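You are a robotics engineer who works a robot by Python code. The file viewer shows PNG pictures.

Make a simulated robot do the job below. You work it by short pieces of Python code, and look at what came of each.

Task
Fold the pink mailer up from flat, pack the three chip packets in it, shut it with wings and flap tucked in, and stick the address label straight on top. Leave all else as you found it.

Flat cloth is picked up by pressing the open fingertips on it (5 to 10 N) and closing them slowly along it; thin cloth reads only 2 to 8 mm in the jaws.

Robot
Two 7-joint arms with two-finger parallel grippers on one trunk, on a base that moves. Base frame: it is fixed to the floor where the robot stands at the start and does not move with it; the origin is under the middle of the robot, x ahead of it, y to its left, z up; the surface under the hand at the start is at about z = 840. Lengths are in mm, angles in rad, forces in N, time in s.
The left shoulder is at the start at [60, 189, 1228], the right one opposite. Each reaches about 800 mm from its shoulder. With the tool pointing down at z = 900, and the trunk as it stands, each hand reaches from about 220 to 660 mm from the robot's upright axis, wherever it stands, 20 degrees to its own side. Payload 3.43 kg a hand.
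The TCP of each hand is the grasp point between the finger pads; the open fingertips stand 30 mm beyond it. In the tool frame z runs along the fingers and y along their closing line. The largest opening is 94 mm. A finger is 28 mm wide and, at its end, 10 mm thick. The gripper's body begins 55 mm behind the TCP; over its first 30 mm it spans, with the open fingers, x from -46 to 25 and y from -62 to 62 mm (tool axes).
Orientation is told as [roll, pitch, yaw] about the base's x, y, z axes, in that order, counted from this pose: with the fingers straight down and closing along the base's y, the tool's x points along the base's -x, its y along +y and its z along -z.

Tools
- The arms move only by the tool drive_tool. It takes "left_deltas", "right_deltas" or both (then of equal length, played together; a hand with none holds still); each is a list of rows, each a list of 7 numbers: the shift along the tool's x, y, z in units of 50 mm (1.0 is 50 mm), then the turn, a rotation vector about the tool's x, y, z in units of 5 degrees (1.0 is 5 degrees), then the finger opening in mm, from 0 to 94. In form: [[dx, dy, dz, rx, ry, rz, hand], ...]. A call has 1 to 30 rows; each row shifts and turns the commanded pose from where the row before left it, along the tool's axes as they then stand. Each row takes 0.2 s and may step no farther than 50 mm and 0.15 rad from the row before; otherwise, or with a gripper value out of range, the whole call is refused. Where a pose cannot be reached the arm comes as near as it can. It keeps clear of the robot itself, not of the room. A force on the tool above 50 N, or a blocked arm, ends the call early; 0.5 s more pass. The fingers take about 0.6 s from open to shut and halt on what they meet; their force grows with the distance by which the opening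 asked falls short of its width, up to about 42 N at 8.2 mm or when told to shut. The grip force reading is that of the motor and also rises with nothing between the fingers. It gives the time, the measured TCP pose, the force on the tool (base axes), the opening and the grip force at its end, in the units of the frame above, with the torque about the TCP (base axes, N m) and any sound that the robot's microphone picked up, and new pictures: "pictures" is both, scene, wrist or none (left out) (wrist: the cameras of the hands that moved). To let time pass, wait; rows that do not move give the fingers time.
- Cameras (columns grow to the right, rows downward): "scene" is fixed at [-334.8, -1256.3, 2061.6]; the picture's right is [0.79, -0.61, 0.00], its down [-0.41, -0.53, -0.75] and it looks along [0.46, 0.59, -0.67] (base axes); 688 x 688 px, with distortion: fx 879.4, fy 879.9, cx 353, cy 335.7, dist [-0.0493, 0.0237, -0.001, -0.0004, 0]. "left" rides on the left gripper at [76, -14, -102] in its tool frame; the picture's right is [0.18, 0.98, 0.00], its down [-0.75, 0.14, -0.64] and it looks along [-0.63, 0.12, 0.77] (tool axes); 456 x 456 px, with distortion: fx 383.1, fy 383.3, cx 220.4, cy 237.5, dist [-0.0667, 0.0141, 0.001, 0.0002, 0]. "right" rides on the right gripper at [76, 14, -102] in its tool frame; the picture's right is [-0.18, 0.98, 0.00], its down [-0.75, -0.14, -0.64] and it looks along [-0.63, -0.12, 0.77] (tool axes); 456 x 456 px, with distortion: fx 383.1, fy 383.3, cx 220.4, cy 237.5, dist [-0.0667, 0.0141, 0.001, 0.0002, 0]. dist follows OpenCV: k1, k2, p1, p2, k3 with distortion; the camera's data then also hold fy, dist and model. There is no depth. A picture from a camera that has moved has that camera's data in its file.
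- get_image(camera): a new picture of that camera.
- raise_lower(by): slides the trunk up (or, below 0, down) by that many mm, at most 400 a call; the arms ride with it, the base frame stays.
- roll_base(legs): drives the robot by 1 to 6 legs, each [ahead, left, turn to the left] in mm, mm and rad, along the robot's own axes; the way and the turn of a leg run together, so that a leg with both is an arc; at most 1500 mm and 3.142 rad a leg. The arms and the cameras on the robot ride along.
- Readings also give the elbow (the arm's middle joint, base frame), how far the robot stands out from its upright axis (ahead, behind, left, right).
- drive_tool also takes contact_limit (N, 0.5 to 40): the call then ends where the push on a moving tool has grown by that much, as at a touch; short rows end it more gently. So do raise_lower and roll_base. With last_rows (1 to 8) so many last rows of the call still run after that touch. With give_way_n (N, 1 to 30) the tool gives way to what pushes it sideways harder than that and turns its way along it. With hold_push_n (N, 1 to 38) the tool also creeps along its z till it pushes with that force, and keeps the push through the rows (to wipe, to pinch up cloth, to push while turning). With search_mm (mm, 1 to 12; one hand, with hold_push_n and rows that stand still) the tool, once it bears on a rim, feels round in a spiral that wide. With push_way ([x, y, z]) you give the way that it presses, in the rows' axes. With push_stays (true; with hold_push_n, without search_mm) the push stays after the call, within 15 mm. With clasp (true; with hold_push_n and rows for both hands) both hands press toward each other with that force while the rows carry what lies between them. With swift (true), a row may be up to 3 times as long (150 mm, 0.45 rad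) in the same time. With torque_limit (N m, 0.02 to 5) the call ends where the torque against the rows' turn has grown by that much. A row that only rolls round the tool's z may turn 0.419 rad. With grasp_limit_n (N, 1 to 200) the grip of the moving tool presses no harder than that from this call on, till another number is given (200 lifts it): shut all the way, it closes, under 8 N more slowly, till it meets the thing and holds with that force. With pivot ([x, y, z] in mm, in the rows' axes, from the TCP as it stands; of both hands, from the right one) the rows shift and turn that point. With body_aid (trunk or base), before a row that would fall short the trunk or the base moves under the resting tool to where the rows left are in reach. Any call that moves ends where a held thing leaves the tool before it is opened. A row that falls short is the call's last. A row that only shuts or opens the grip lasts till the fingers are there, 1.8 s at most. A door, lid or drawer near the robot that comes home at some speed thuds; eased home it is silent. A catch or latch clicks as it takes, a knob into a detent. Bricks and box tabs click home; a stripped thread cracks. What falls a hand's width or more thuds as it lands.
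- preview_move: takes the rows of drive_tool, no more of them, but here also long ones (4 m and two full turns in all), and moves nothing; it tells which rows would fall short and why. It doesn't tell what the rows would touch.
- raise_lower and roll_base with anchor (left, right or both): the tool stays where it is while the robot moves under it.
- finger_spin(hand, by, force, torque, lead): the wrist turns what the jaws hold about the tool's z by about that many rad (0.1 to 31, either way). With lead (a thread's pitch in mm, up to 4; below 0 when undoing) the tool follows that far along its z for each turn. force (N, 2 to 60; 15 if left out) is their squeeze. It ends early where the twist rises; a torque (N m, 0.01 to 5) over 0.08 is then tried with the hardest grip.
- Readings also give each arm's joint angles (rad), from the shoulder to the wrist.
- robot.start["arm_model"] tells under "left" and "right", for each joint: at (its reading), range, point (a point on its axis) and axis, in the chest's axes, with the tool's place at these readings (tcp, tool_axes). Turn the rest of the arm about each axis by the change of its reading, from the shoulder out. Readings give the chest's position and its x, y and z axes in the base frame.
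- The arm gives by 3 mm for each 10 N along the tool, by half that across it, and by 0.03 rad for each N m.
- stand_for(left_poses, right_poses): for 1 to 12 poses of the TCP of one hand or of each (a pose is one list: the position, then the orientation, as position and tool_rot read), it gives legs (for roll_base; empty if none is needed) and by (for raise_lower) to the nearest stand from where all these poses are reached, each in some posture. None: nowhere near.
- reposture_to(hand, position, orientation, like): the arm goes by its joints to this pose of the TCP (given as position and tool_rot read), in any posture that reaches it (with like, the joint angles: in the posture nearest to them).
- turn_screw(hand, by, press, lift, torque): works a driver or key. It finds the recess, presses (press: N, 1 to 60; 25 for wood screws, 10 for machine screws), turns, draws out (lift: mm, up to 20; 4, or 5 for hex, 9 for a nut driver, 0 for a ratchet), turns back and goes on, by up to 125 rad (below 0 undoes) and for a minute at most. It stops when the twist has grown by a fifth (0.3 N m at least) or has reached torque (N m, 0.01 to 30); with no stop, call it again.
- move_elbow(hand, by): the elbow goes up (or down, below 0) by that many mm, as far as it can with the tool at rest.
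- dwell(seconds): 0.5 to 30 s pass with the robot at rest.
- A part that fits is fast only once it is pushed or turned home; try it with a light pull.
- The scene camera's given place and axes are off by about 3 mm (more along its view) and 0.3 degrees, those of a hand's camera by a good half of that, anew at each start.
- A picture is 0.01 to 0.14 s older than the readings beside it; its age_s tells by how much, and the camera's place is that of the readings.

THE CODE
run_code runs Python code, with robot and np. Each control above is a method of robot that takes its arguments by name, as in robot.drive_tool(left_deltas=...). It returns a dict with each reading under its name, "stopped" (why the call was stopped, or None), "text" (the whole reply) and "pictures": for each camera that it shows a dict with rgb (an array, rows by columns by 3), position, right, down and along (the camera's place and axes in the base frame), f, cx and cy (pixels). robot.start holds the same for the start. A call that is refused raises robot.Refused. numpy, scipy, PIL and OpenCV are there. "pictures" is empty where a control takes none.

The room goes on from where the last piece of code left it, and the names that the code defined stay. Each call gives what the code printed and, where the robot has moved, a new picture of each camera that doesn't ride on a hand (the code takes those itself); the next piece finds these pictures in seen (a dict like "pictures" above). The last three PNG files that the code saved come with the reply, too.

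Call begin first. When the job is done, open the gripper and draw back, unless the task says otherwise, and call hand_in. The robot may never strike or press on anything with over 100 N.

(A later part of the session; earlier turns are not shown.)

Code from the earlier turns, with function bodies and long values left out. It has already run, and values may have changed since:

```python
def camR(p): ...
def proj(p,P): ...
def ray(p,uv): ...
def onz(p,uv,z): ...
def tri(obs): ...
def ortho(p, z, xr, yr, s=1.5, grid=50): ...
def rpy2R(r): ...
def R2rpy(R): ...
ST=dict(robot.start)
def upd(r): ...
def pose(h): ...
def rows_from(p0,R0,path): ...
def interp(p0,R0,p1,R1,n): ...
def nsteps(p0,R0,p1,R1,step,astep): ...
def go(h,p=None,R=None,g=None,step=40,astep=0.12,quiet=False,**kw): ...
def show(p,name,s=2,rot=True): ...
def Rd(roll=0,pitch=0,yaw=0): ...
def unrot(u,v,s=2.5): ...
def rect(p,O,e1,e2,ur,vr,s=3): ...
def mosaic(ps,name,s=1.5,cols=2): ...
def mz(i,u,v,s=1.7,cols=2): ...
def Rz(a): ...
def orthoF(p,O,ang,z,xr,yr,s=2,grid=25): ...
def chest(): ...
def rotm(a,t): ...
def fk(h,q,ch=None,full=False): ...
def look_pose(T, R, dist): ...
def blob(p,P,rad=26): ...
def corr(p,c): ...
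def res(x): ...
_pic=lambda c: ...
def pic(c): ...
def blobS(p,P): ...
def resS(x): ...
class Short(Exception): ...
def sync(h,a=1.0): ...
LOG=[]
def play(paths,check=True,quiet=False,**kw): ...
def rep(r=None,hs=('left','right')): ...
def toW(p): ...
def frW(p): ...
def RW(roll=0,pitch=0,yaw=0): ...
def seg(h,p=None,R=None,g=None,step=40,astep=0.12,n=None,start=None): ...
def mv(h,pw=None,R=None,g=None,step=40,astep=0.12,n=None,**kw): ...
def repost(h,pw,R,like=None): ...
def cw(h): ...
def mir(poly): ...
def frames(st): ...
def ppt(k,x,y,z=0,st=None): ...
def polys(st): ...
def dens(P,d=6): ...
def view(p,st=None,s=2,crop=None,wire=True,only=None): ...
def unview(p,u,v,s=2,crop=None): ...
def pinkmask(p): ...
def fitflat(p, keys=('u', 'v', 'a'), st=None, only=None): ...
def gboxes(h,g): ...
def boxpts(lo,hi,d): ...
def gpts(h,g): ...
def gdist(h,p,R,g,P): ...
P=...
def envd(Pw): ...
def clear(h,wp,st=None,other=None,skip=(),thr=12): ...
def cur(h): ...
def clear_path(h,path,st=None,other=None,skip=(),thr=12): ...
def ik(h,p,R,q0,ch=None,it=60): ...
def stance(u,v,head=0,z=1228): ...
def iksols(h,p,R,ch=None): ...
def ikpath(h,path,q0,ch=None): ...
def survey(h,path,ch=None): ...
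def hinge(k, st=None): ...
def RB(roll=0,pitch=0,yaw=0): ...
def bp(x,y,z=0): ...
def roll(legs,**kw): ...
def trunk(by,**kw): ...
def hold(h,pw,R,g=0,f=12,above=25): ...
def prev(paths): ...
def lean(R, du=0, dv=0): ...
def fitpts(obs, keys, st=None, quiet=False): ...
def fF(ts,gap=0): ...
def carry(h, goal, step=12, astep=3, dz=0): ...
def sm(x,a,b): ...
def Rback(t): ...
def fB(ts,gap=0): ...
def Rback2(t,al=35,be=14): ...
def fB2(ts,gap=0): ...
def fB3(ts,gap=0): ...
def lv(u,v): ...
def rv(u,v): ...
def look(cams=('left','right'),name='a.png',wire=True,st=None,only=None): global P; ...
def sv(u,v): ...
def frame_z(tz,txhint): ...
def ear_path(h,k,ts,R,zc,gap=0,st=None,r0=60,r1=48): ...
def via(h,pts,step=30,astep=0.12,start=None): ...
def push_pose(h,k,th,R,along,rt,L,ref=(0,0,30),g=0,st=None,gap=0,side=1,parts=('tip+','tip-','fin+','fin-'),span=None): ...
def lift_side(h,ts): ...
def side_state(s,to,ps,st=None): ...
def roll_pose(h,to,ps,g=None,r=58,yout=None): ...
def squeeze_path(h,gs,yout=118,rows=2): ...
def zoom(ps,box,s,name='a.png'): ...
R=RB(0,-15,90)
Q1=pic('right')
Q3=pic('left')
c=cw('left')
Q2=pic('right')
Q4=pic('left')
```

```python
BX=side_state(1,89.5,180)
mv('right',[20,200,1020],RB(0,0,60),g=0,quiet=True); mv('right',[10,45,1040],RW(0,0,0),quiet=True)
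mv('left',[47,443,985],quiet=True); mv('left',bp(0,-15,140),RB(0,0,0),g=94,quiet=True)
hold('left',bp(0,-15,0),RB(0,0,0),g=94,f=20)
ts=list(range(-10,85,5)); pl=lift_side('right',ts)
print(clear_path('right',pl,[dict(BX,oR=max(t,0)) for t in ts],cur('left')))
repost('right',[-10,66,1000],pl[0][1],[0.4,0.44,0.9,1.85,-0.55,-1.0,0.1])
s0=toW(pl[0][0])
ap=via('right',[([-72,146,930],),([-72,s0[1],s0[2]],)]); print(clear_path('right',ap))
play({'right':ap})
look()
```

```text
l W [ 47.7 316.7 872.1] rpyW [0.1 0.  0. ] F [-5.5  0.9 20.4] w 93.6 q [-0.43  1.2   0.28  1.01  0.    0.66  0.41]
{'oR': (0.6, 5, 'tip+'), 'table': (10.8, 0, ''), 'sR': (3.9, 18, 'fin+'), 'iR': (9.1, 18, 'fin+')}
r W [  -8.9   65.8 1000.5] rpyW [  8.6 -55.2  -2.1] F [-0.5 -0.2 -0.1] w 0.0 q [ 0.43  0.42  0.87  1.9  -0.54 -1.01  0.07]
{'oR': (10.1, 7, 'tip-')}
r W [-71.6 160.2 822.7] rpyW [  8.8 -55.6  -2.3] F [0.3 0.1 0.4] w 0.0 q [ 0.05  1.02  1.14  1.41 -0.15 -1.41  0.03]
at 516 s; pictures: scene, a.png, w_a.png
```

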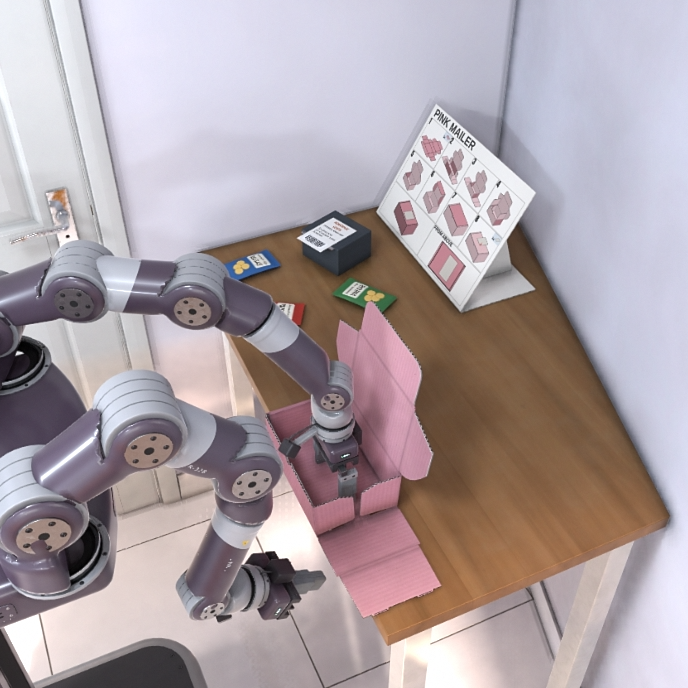

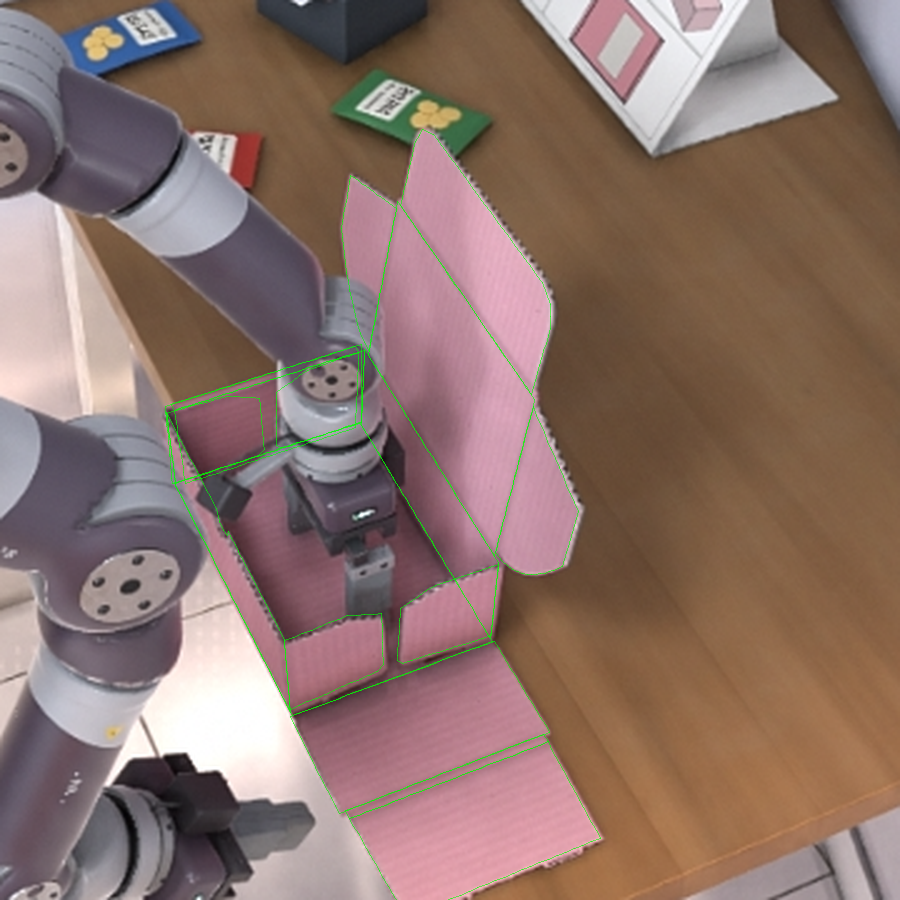

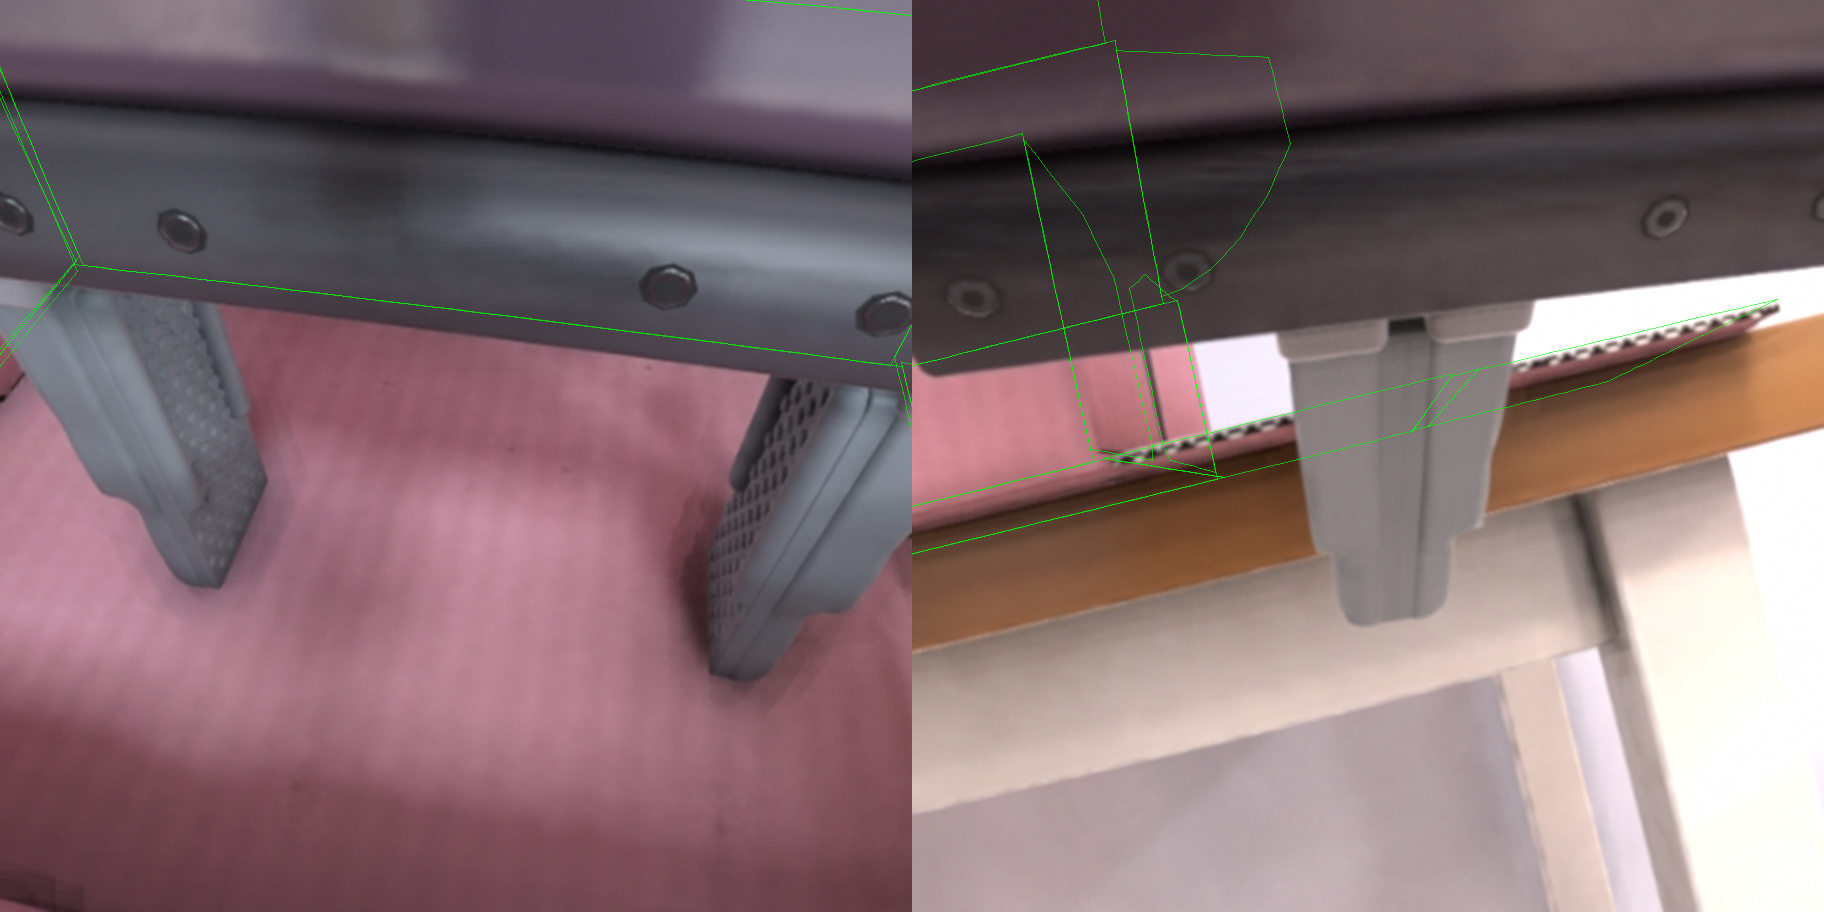

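```python
mv('right',s0,step=8,contact_limit=5)
play({'right':lift_side('right',list(range(-6,46,3))+[45]*2)})
play({'right':lift_side('right',list(range(48,85,3))+[84]*3)}); rep(None,('left',))
look(cams=(),name='b.png',st=dict(BX,oR=84))
play({'right':lift_side('right',list(range(80,32,-5)))})
mv('right',cw('right')+[-35,-10,20],quiet=True)
BX['oR']=48; look(cams=('right',))
```

```text
r W [-44.3 161.9 824.5] rpyW [  8.7 -55.3  -2.2] F [0. 0. 0.] w 0.0 q [ 0.04  1.02  1.09  1.39 -0.14 -1.32  0.04]
r W [-36.5 158.6 873.1] rpyW [  8.6 -55.2  -2. ] F [-3.7 -1.5 -2.3] w 0.0 q [ 0.05  0.81  1.09  1.56 -0.16 -1.29  0.04]
r W [-31.8 198.  906.2] rpyW [  8.6 -55.2  -2.1] F [-2.  -1.7 -2.1] w 0.0 q [-0.14  0.68  1.08  1.66  0.01 -1.25  0.1 ]
l W [ 48.9 317.5 873.2] rpyW [ 0.1 -0.3  0.7] F [ 1.4 -0.1 19.4] w 93.6 q [-0.43  1.2   0.28  1.   -0.    0.65  0.43]
r W [-42.1 159.1 869.6] rpyW [  8.9 -55.6  -2.5] F [0.7 0.5 0.1] w 0.0 q [ 0.05  0.83  1.11  1.54 -0.16 -1.32  0.04]
at 529 s; pictures: scene, b.png, a.png, w_a.png
```

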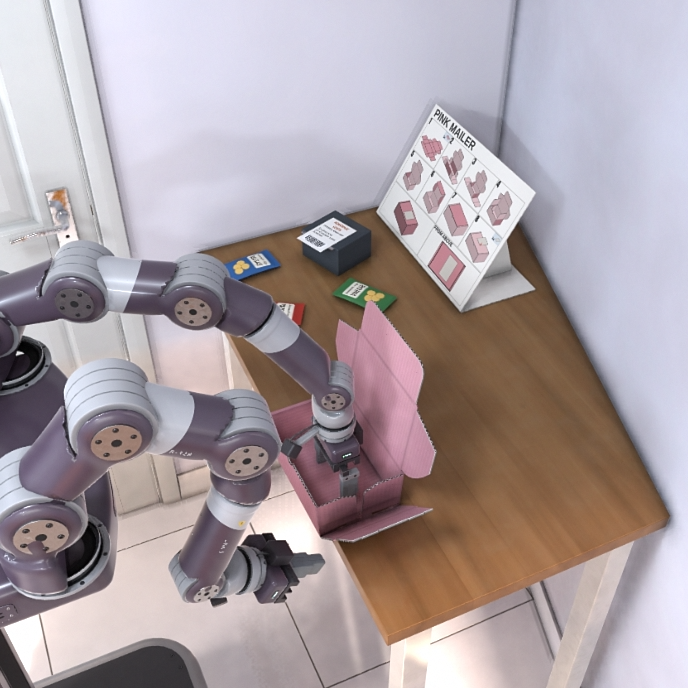

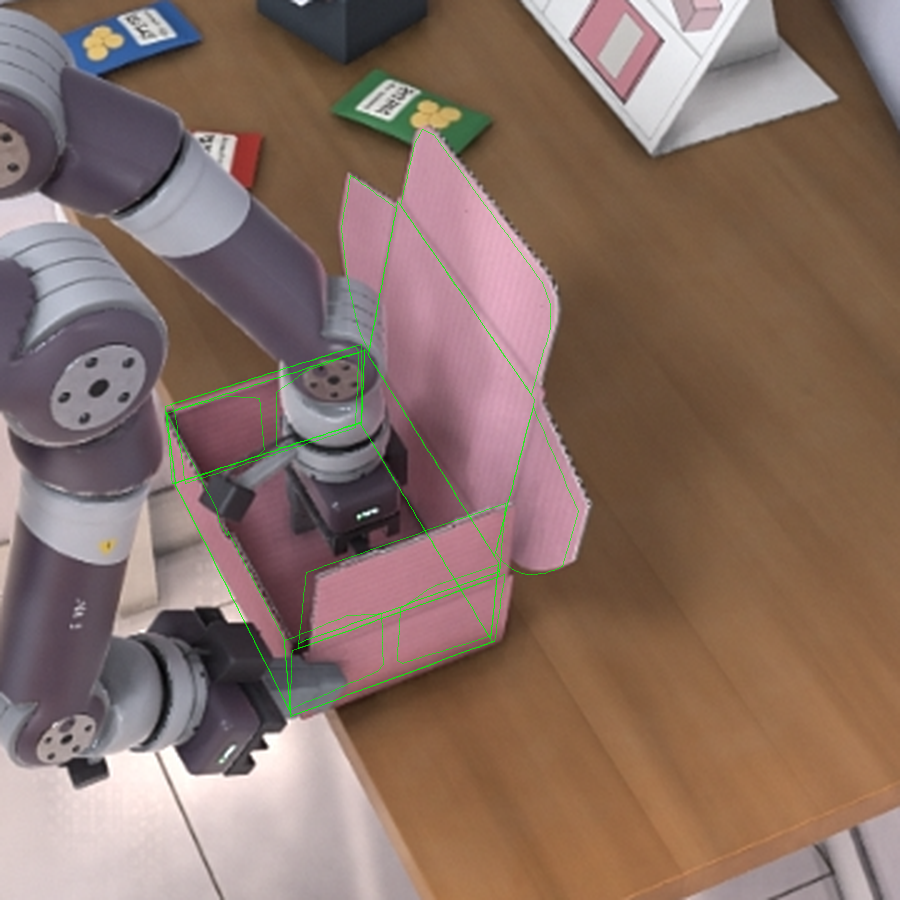

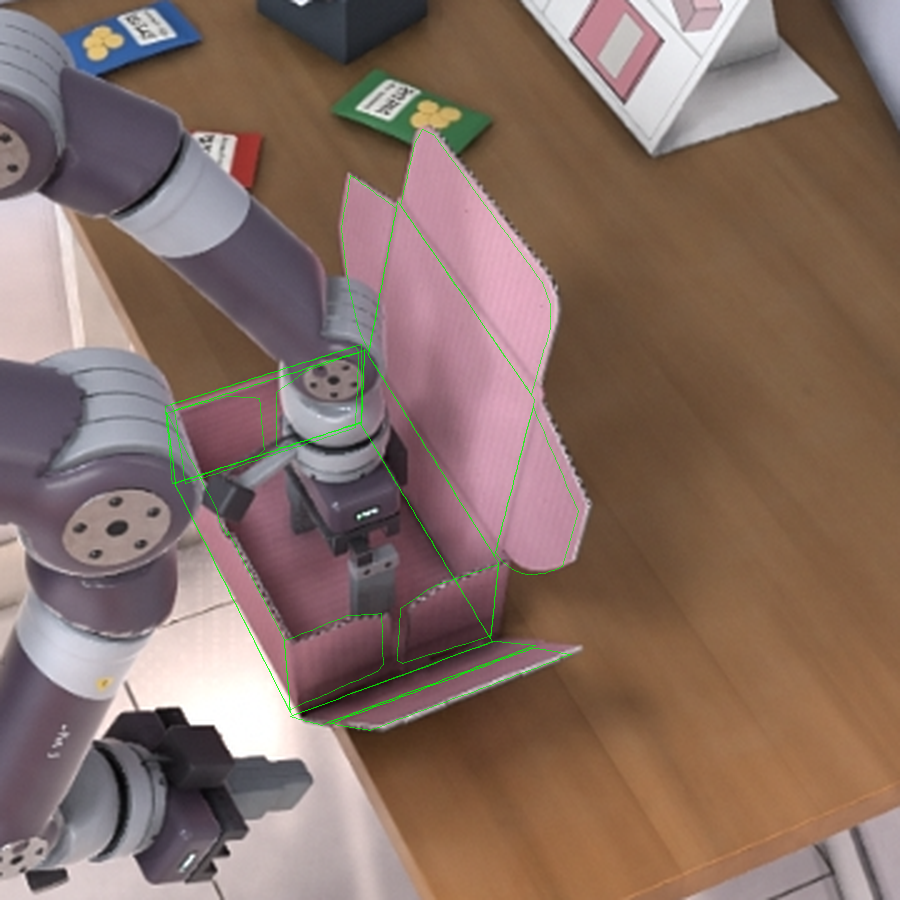

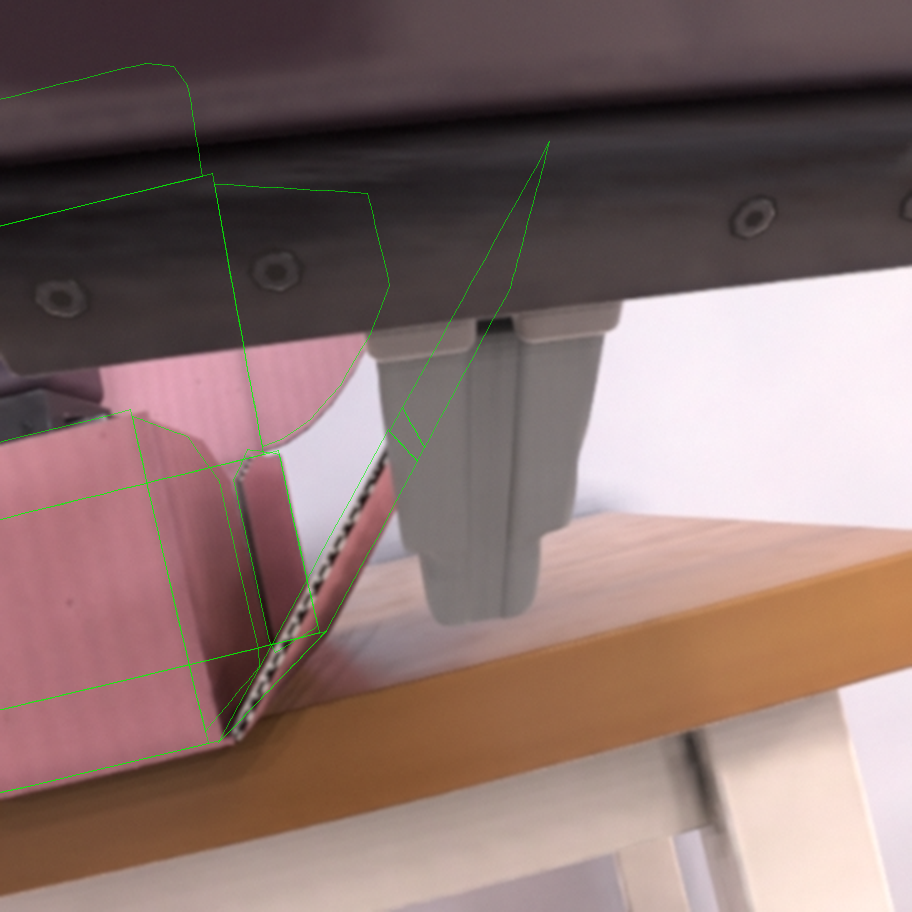

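```python
ap=via('right',[([-80,150,930],),([-70,30,1010],)]); print(clear_path('right',ap)); play({'right':ap},quiet=True)
repost('right',[30,10,1030],RB(0,0,0),[0.3,0.7,0.3,1.6,0,0.5,-0.3])
mv('left',cw('left')+[0,0,8],quiet=True); mv('left',cw('left')+[0,0,105],quiet=True)
mv('left',bp(-8,20,150),RB(0,8,-90),g=94)
look(cams=('left',))
```

```text
{}
r W [  31.6   11.4 1029.9] rpyW [-0.2 -0.2 -0.1] F [-0.  -0.3  0.5] w 0.0 q [ 0.31  0.7   0.3   1.45 -0.    0.68 -0.29]
l W [ 38.  352.9 987.3] rpyW [ -0.2   7.9 -90. ] F [-0.2  1.1  0.2] w 93.4 q [-0.43  0.88  0.3   1.23 -0.18  0.79 -1.03]
at 539 s; pictures: scene, a.png, w_a.png
```

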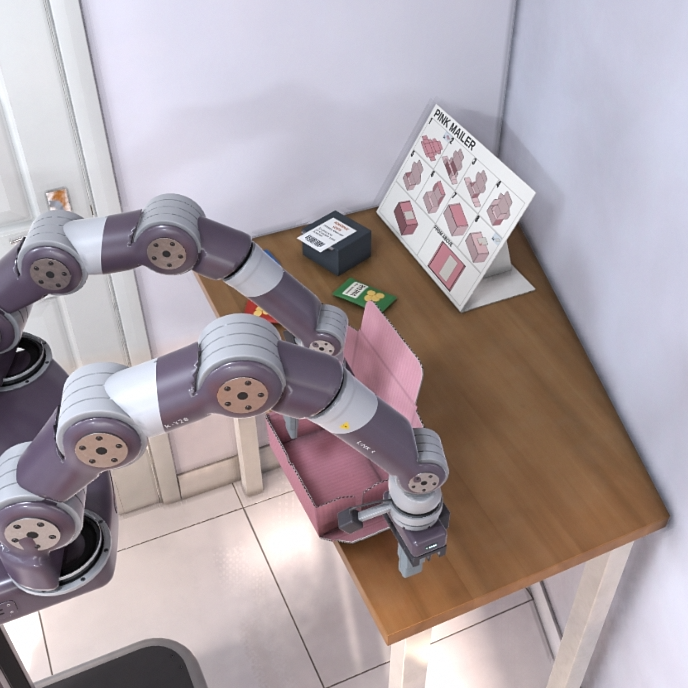

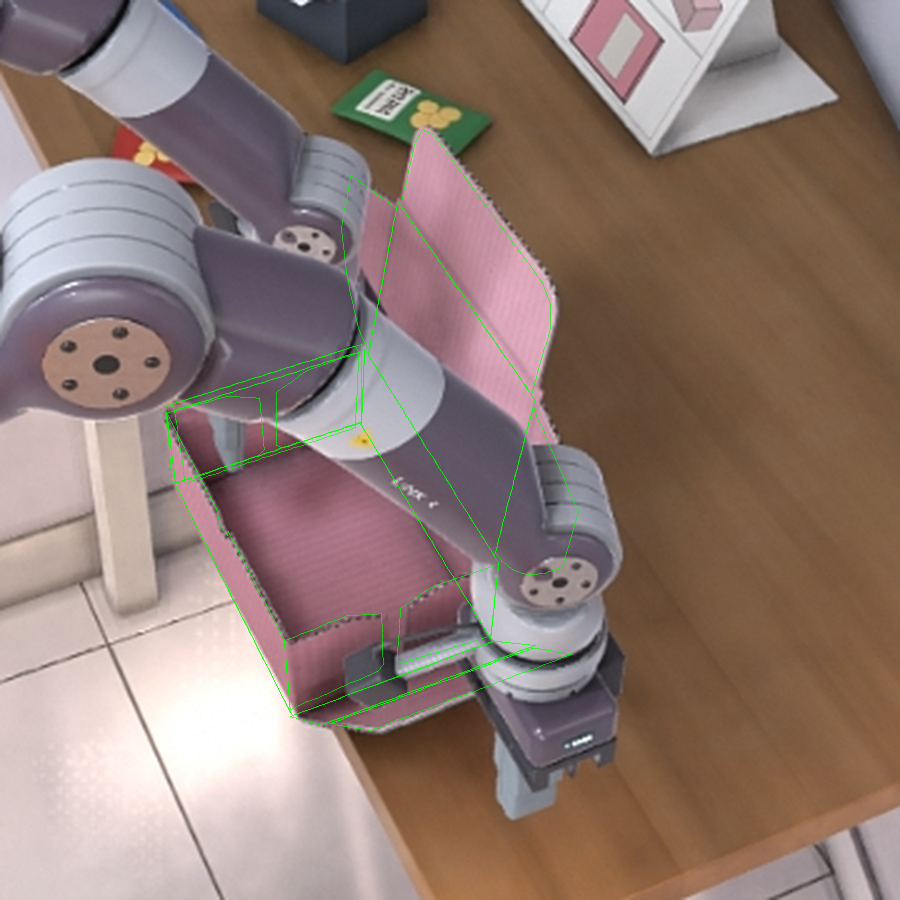

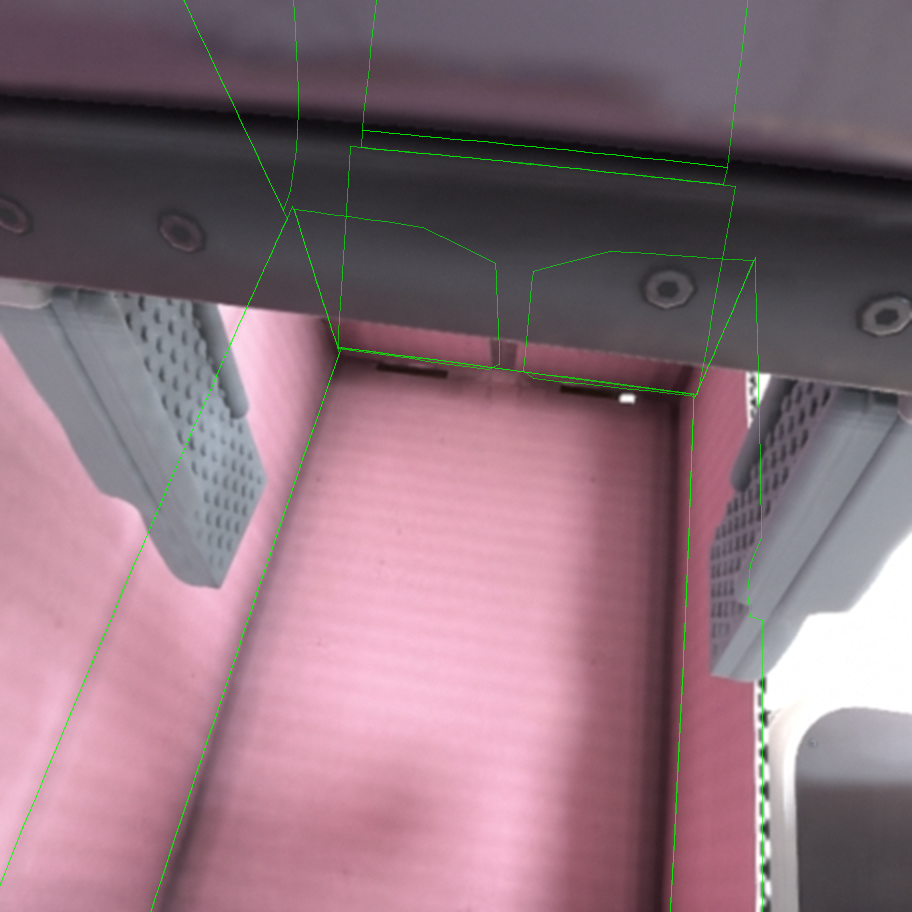

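```python
# slots: ends of the right slots, plus the front wall's top edge at the left
o=[(P['left'],lv(377,367),'base',54,-107),(P['left'],lv(448,375),'base',24,-107),(P['left'],lv(561,389),'base',-24,-107),(P['left'],lv(635,398),'base',-54,-107),(P['scene'],sv(170,411),'F',-154.5,109.5),(P['scene'],sv(288,639),'F',-154.5,-109.5)]
BX=fitpts(o,['u','v','a'])
mv('left',bp(0,60,140),RB(0,0,-90),g=0,quiet=True)
hold('left',bp(0,60,0),RB(0,0,-90),f=20)
ap=via('right',[(bp(0,-295,180),RB(0,0,0),60),(bp(0,-285,128),)],step=20); print(clear_path('right',ap)); play({'right':ap},quiet=True)
pts=[roll_pose('right',to,ps,g=60)[0] for to,ps in[(60,8),(68,12),(75,16),(82,20),(90,25)]]
pa=via('right',[(toW(w[0]),) for w in pts],step=7)
play({'right':pa+[pa[-1]]*3})
look(cams=(),name='b.png',st=side_state(-1,90,25))
pa=[roll_pose('right',90.5,ps,g=68)[0] for ps in range(29,106,4)]
play({'right':pa+[pa[-1]]*3}); rep(None,('left',))
BX=side_state(-1,90.5,105); look(cams=('right',))
```

```text
{'u': 49.5, 'v': 333.8, 'a': 0.4} res [-0.1  0.8  0.6  0.3 -0.2 -0.2  0.1 -0.5 -0.8  0.2 -0.1 -0.4]
l W [ 49.5 393.2 873.5] rpyW [  0.2  -0.1 -89.7] F [-3.1  0.8 22.4] w 0.0 q [-0.28  1.1   0.35  1.12  0.    0.56 -1.3 ]
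{}
r W [  49.5  204.  1016.6] rpyW [-0.2  0.   0.3] F [ 0.4 -1.  -0.2] w 60.0 q [-0.12  0.7   0.33  1.41 -0.    0.71  0.14]
r W [ 50.6 244.7 948.1] rpyW [0.4 0.  0.6] F [-0.4  0.4  2. ] w 67.8 q [-0.2   0.87  0.36  1.3   0.01  0.61  0.2 ]
l W [ 49.7 393.2 873.5] rpyW [  0.2  -0.2 -89.7] F [-2.8  0.  19.1] w 0.0 q [-0.28  1.1   0.35  1.12  0.    0.56 -1.3 ]
at 557 s; pictures: scene, b.png, a.png, w_a.png
```

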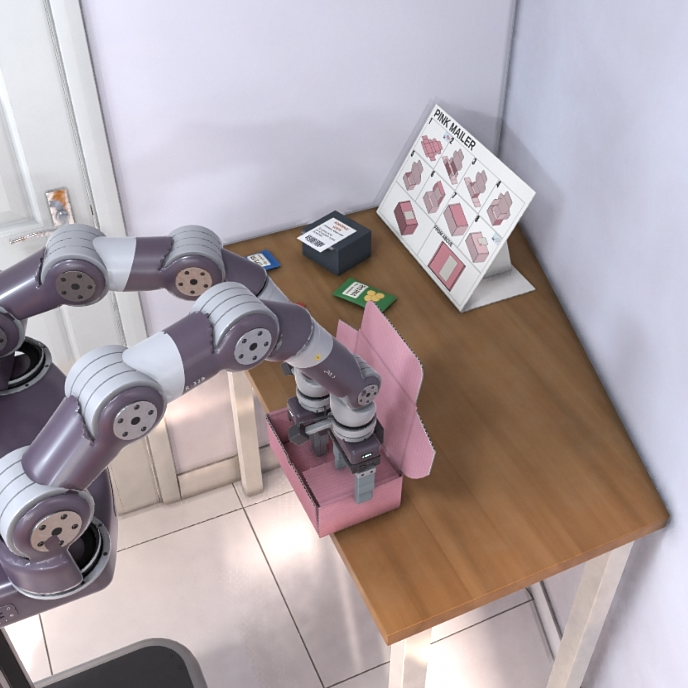

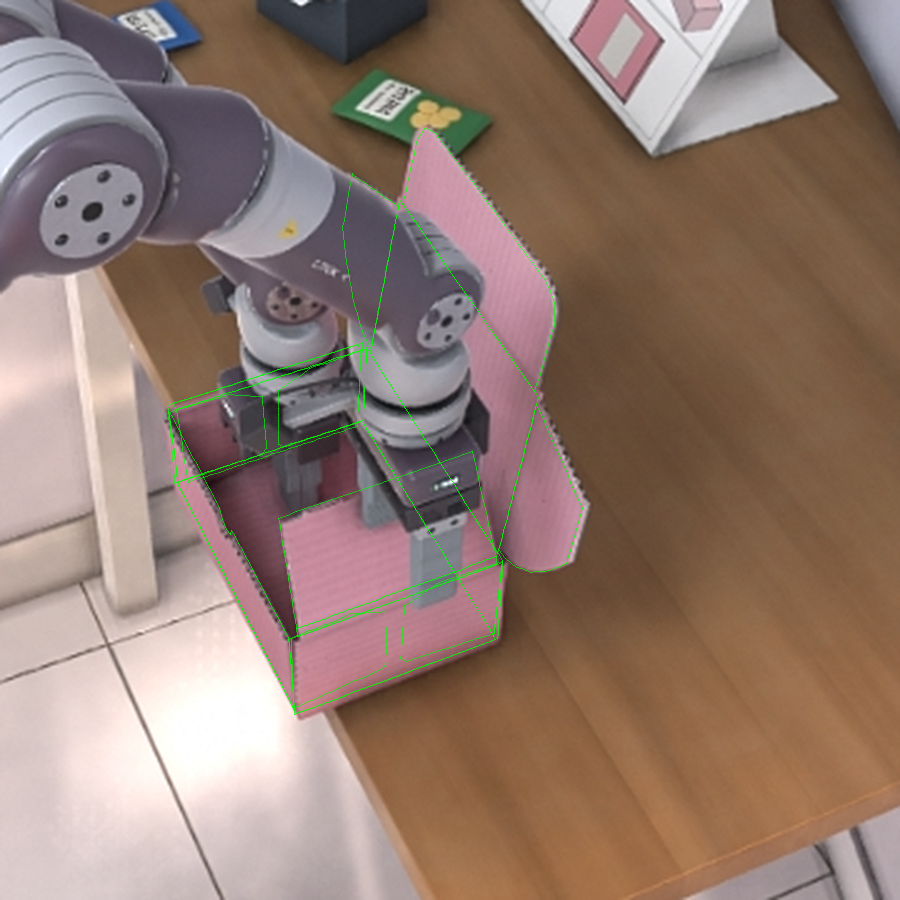

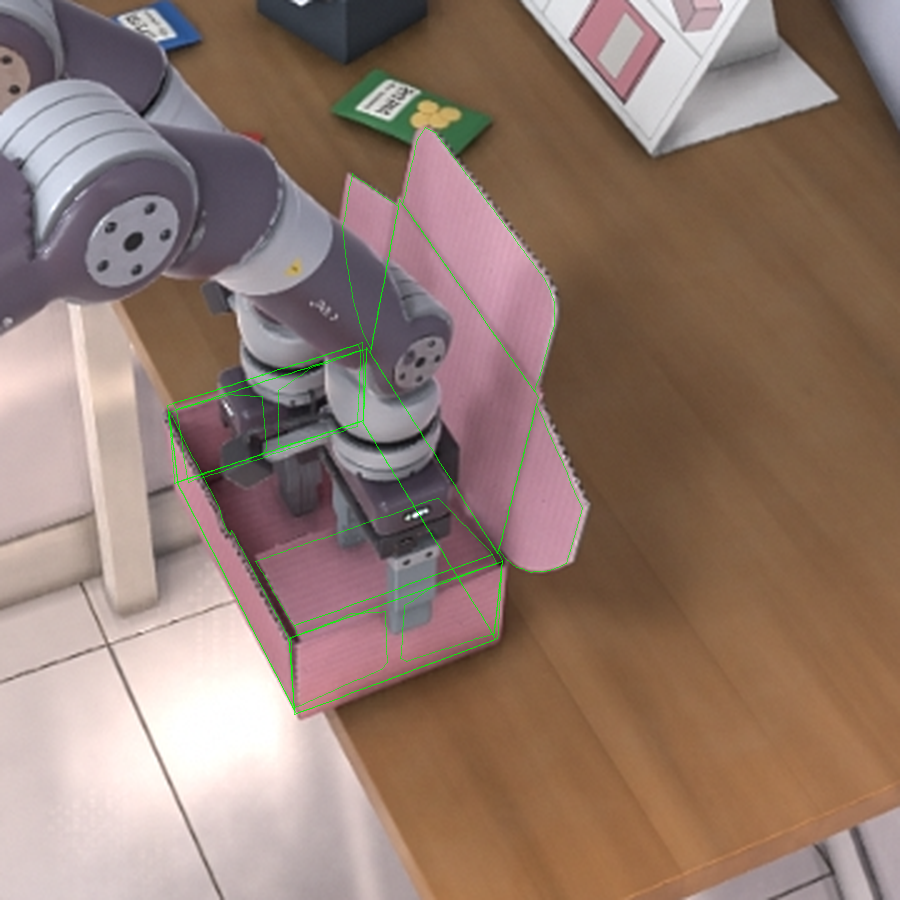

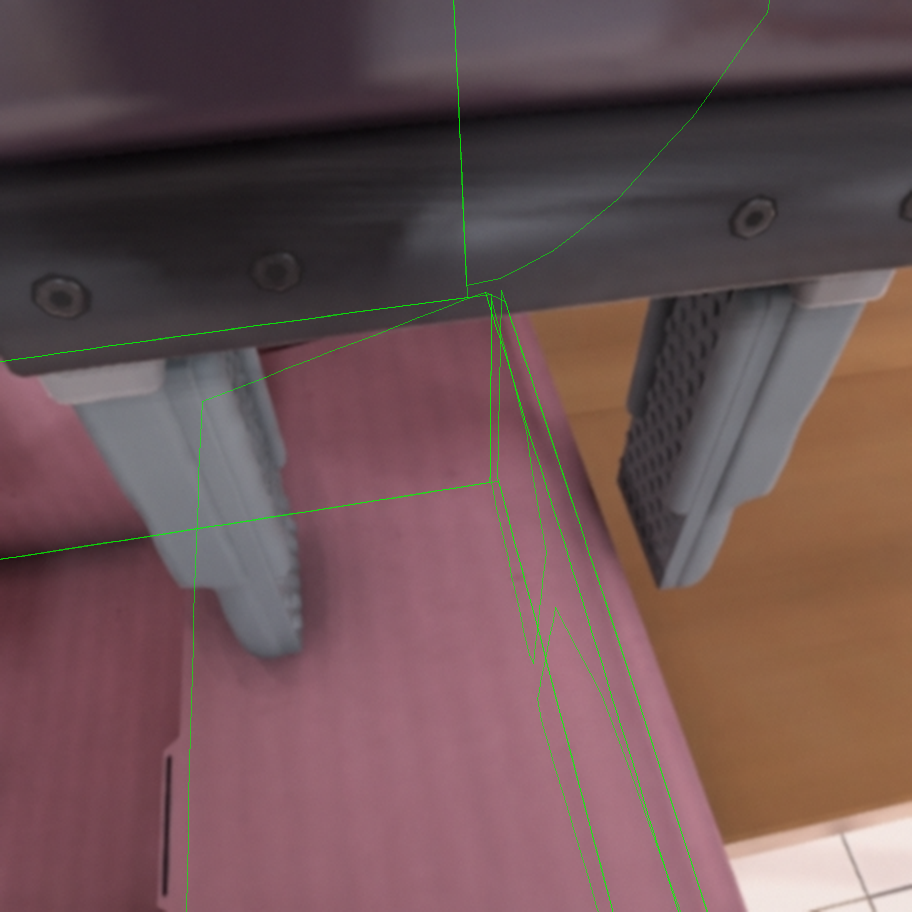

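```python
w,ps=squeeze_path('right',[62,58,54,50,46,42,38])
pa=via('right',[(toW(a[0]),a[1],a[2]) for a in w],step=4)
play({'right':pa+[pa[-1]]*2}); print(ST['right_grip_force'])
for g,z in((33,62),(28,62),(23,63.5),(18,65),(13,66)):
    r=mv('right',bp(0,-(116.5-g/2),z),RB(0,0,0),g=g,n=4); print('gf',ST['right_grip_force'])
Q1=pic('right'); zoom([Q1],(156,200,356,456),4)
```

```text
r W [ 49.1 235.9 907.4] rpyW [ 0.2 -0.1  0.6] F [0.  1.6 1.6] w 37.8 q [-0.18  0.96  0.38  1.25  0.01  0.55  0.18]
1.0
r W [ 49.7 234.1 906.2] rpyW [ 0.3 -0.1  0.7] F [-0.4 -1.9  3.9] w 33.3 q [-0.18  0.97  0.38  1.25  0.01  0.55  0.18]
gf 1.9
r W [ 49.  230.3 905.3] rpyW [0.2 0.1 0.6] F [ 0.5 -1.4  3.8] w 27.7 q [-0.17  0.96  0.38  1.25  0.01  0.55  0.18]
gf 2.8
r W [ 49.2 228.4 907.1] rpyW [0.9 0.1 0.7] F [-1.5  2.4 -1.7] w 25.0 q [-0.16  0.96  0.38  1.25  0.03  0.55  0.15]
gf 12.7
r W [ 50.  228.3 906.9] rpyW [1.3 0.1 0.4] F [-0.4  4.7 -1.9] w 21.7 q [-0.16  0.96  0.38  1.26  0.04  0.55  0.13]
gf 20.0
r W [ 50.  225.7 909.1] rpyW [ 1.3 -0.1  0.8] F [-2.2  4.5 -3.2] w 16.6 q [-0.15  0.95  0.38  1.26  0.04  0.54  0.12]
gf 19.7
at 566 s; pictures: scene, a.png
```

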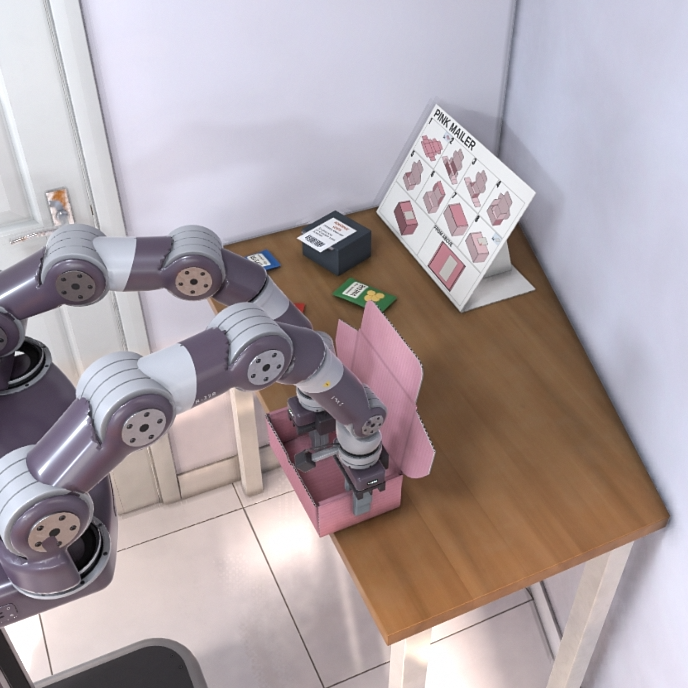

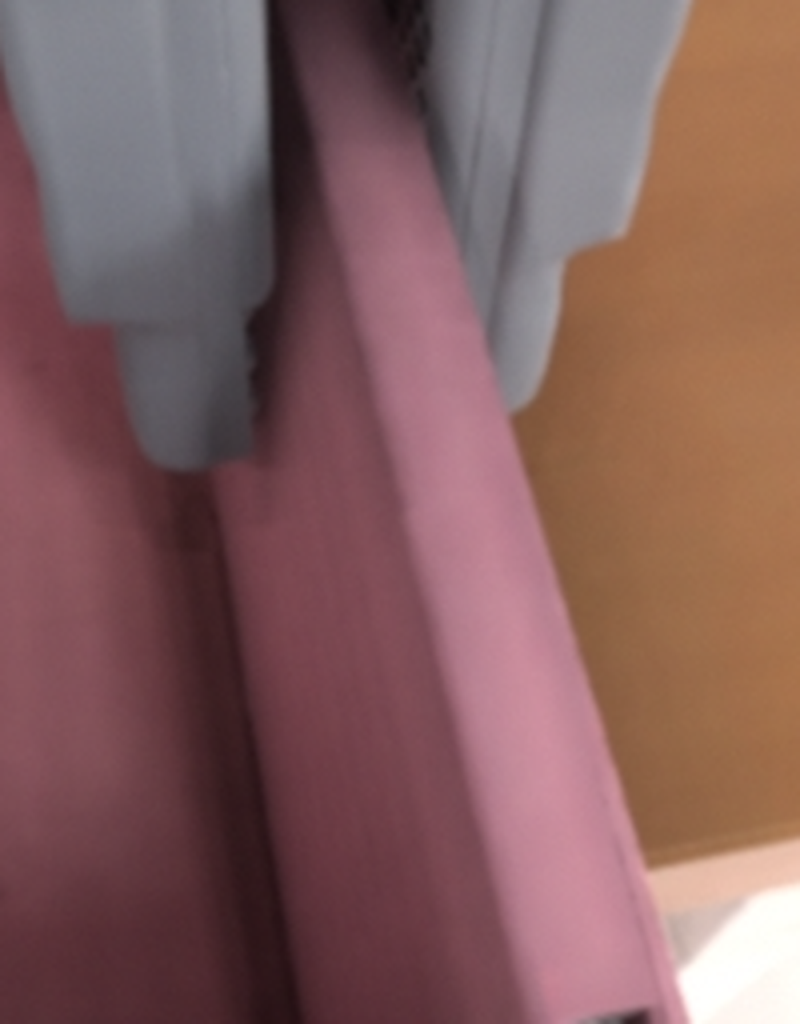

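```python
r=mv('right',bp(0,-110,66),g=8,n=5); print('gf',ST['right_grip_force']); Q1=pic('right')
r=mv('right',bp(0,-110,65),g=4,n=5); print('gf',ST['right_grip_force']); Q2=pic('right')
zoom([Q1,Q2],(156,200,356,456),4)
```

```text
r W [ 50.  224.2 908.7] rpyW [ 0.9 -0.2  0.7] F [-0.9  4.5  1.2] w 14.5 q [-0.15  0.95  0.38  1.26  0.03  0.54  0.13]
gf 34.2
r W [ 50.1 223.8 908.8] rpyW [ 0.5 -0.2  0.8] F [-0.   1.8  0.6] w 14.0 q [-0.16  0.95  0.38  1.26  0.02  0.54  0.15]
gf 32.9
at 568 s; pictures: scene, a.png
```

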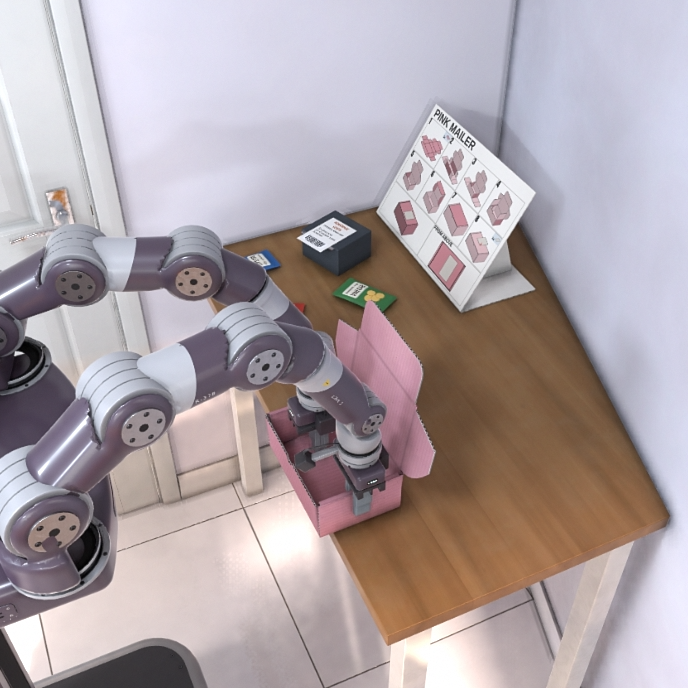

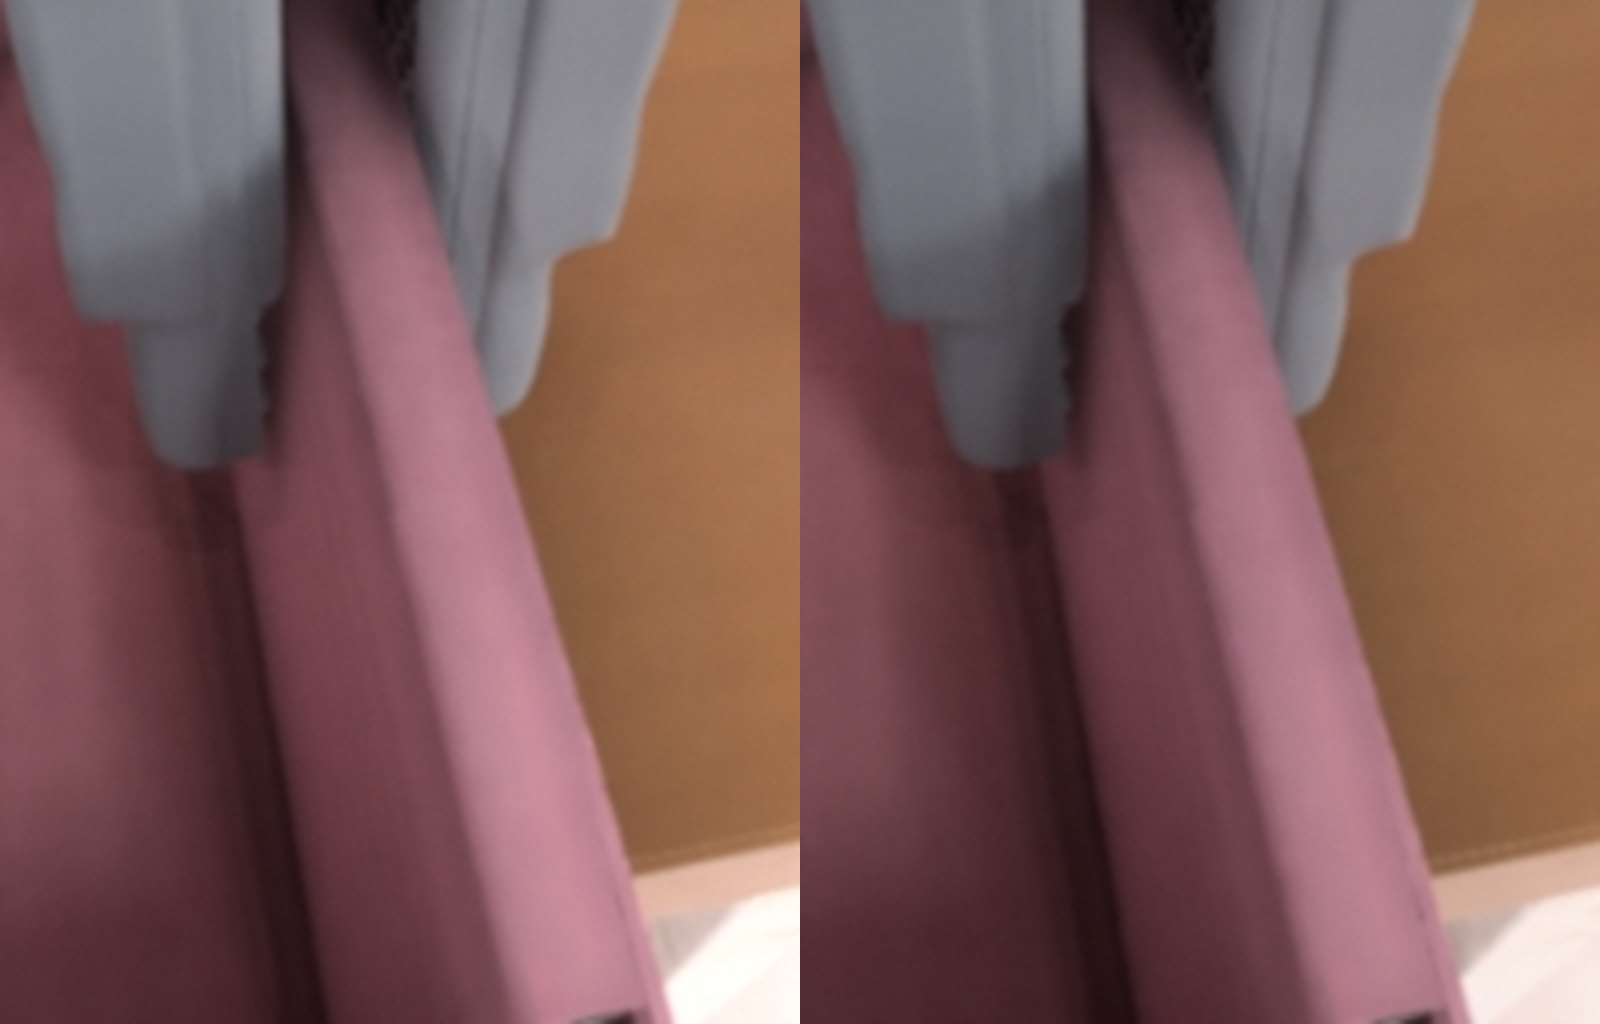

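```python
Q=[]
c=cw('right')
for dz in(2,3.5):
    r=mv('right',c+[0,0,dz],g=0,n=5); print('gf',ST['right_grip_force']); Q.append(pic('right'))
zoom(Q,(156,200,356,456),4)
```

```text
r W [ 49.9 224.3 909.2] rpyW [ 0.  -0.1  0.6] F [ 0.6  2.  -3.9] w 12.9 q [-0.16  0.95  0.38  1.26 -0.    0.55  0.17]
gf 28.8
r W [ 48.6 223.9 909.5] rpyW [-0.1 -0.1  0.6] F [-0.8  2.5 -5.9] w 12.9 q [-0.16  0.95  0.38  1.26 -0.01  0.55  0.17]
gf 27.9
at 571 s; pictures: scene, a.png
```

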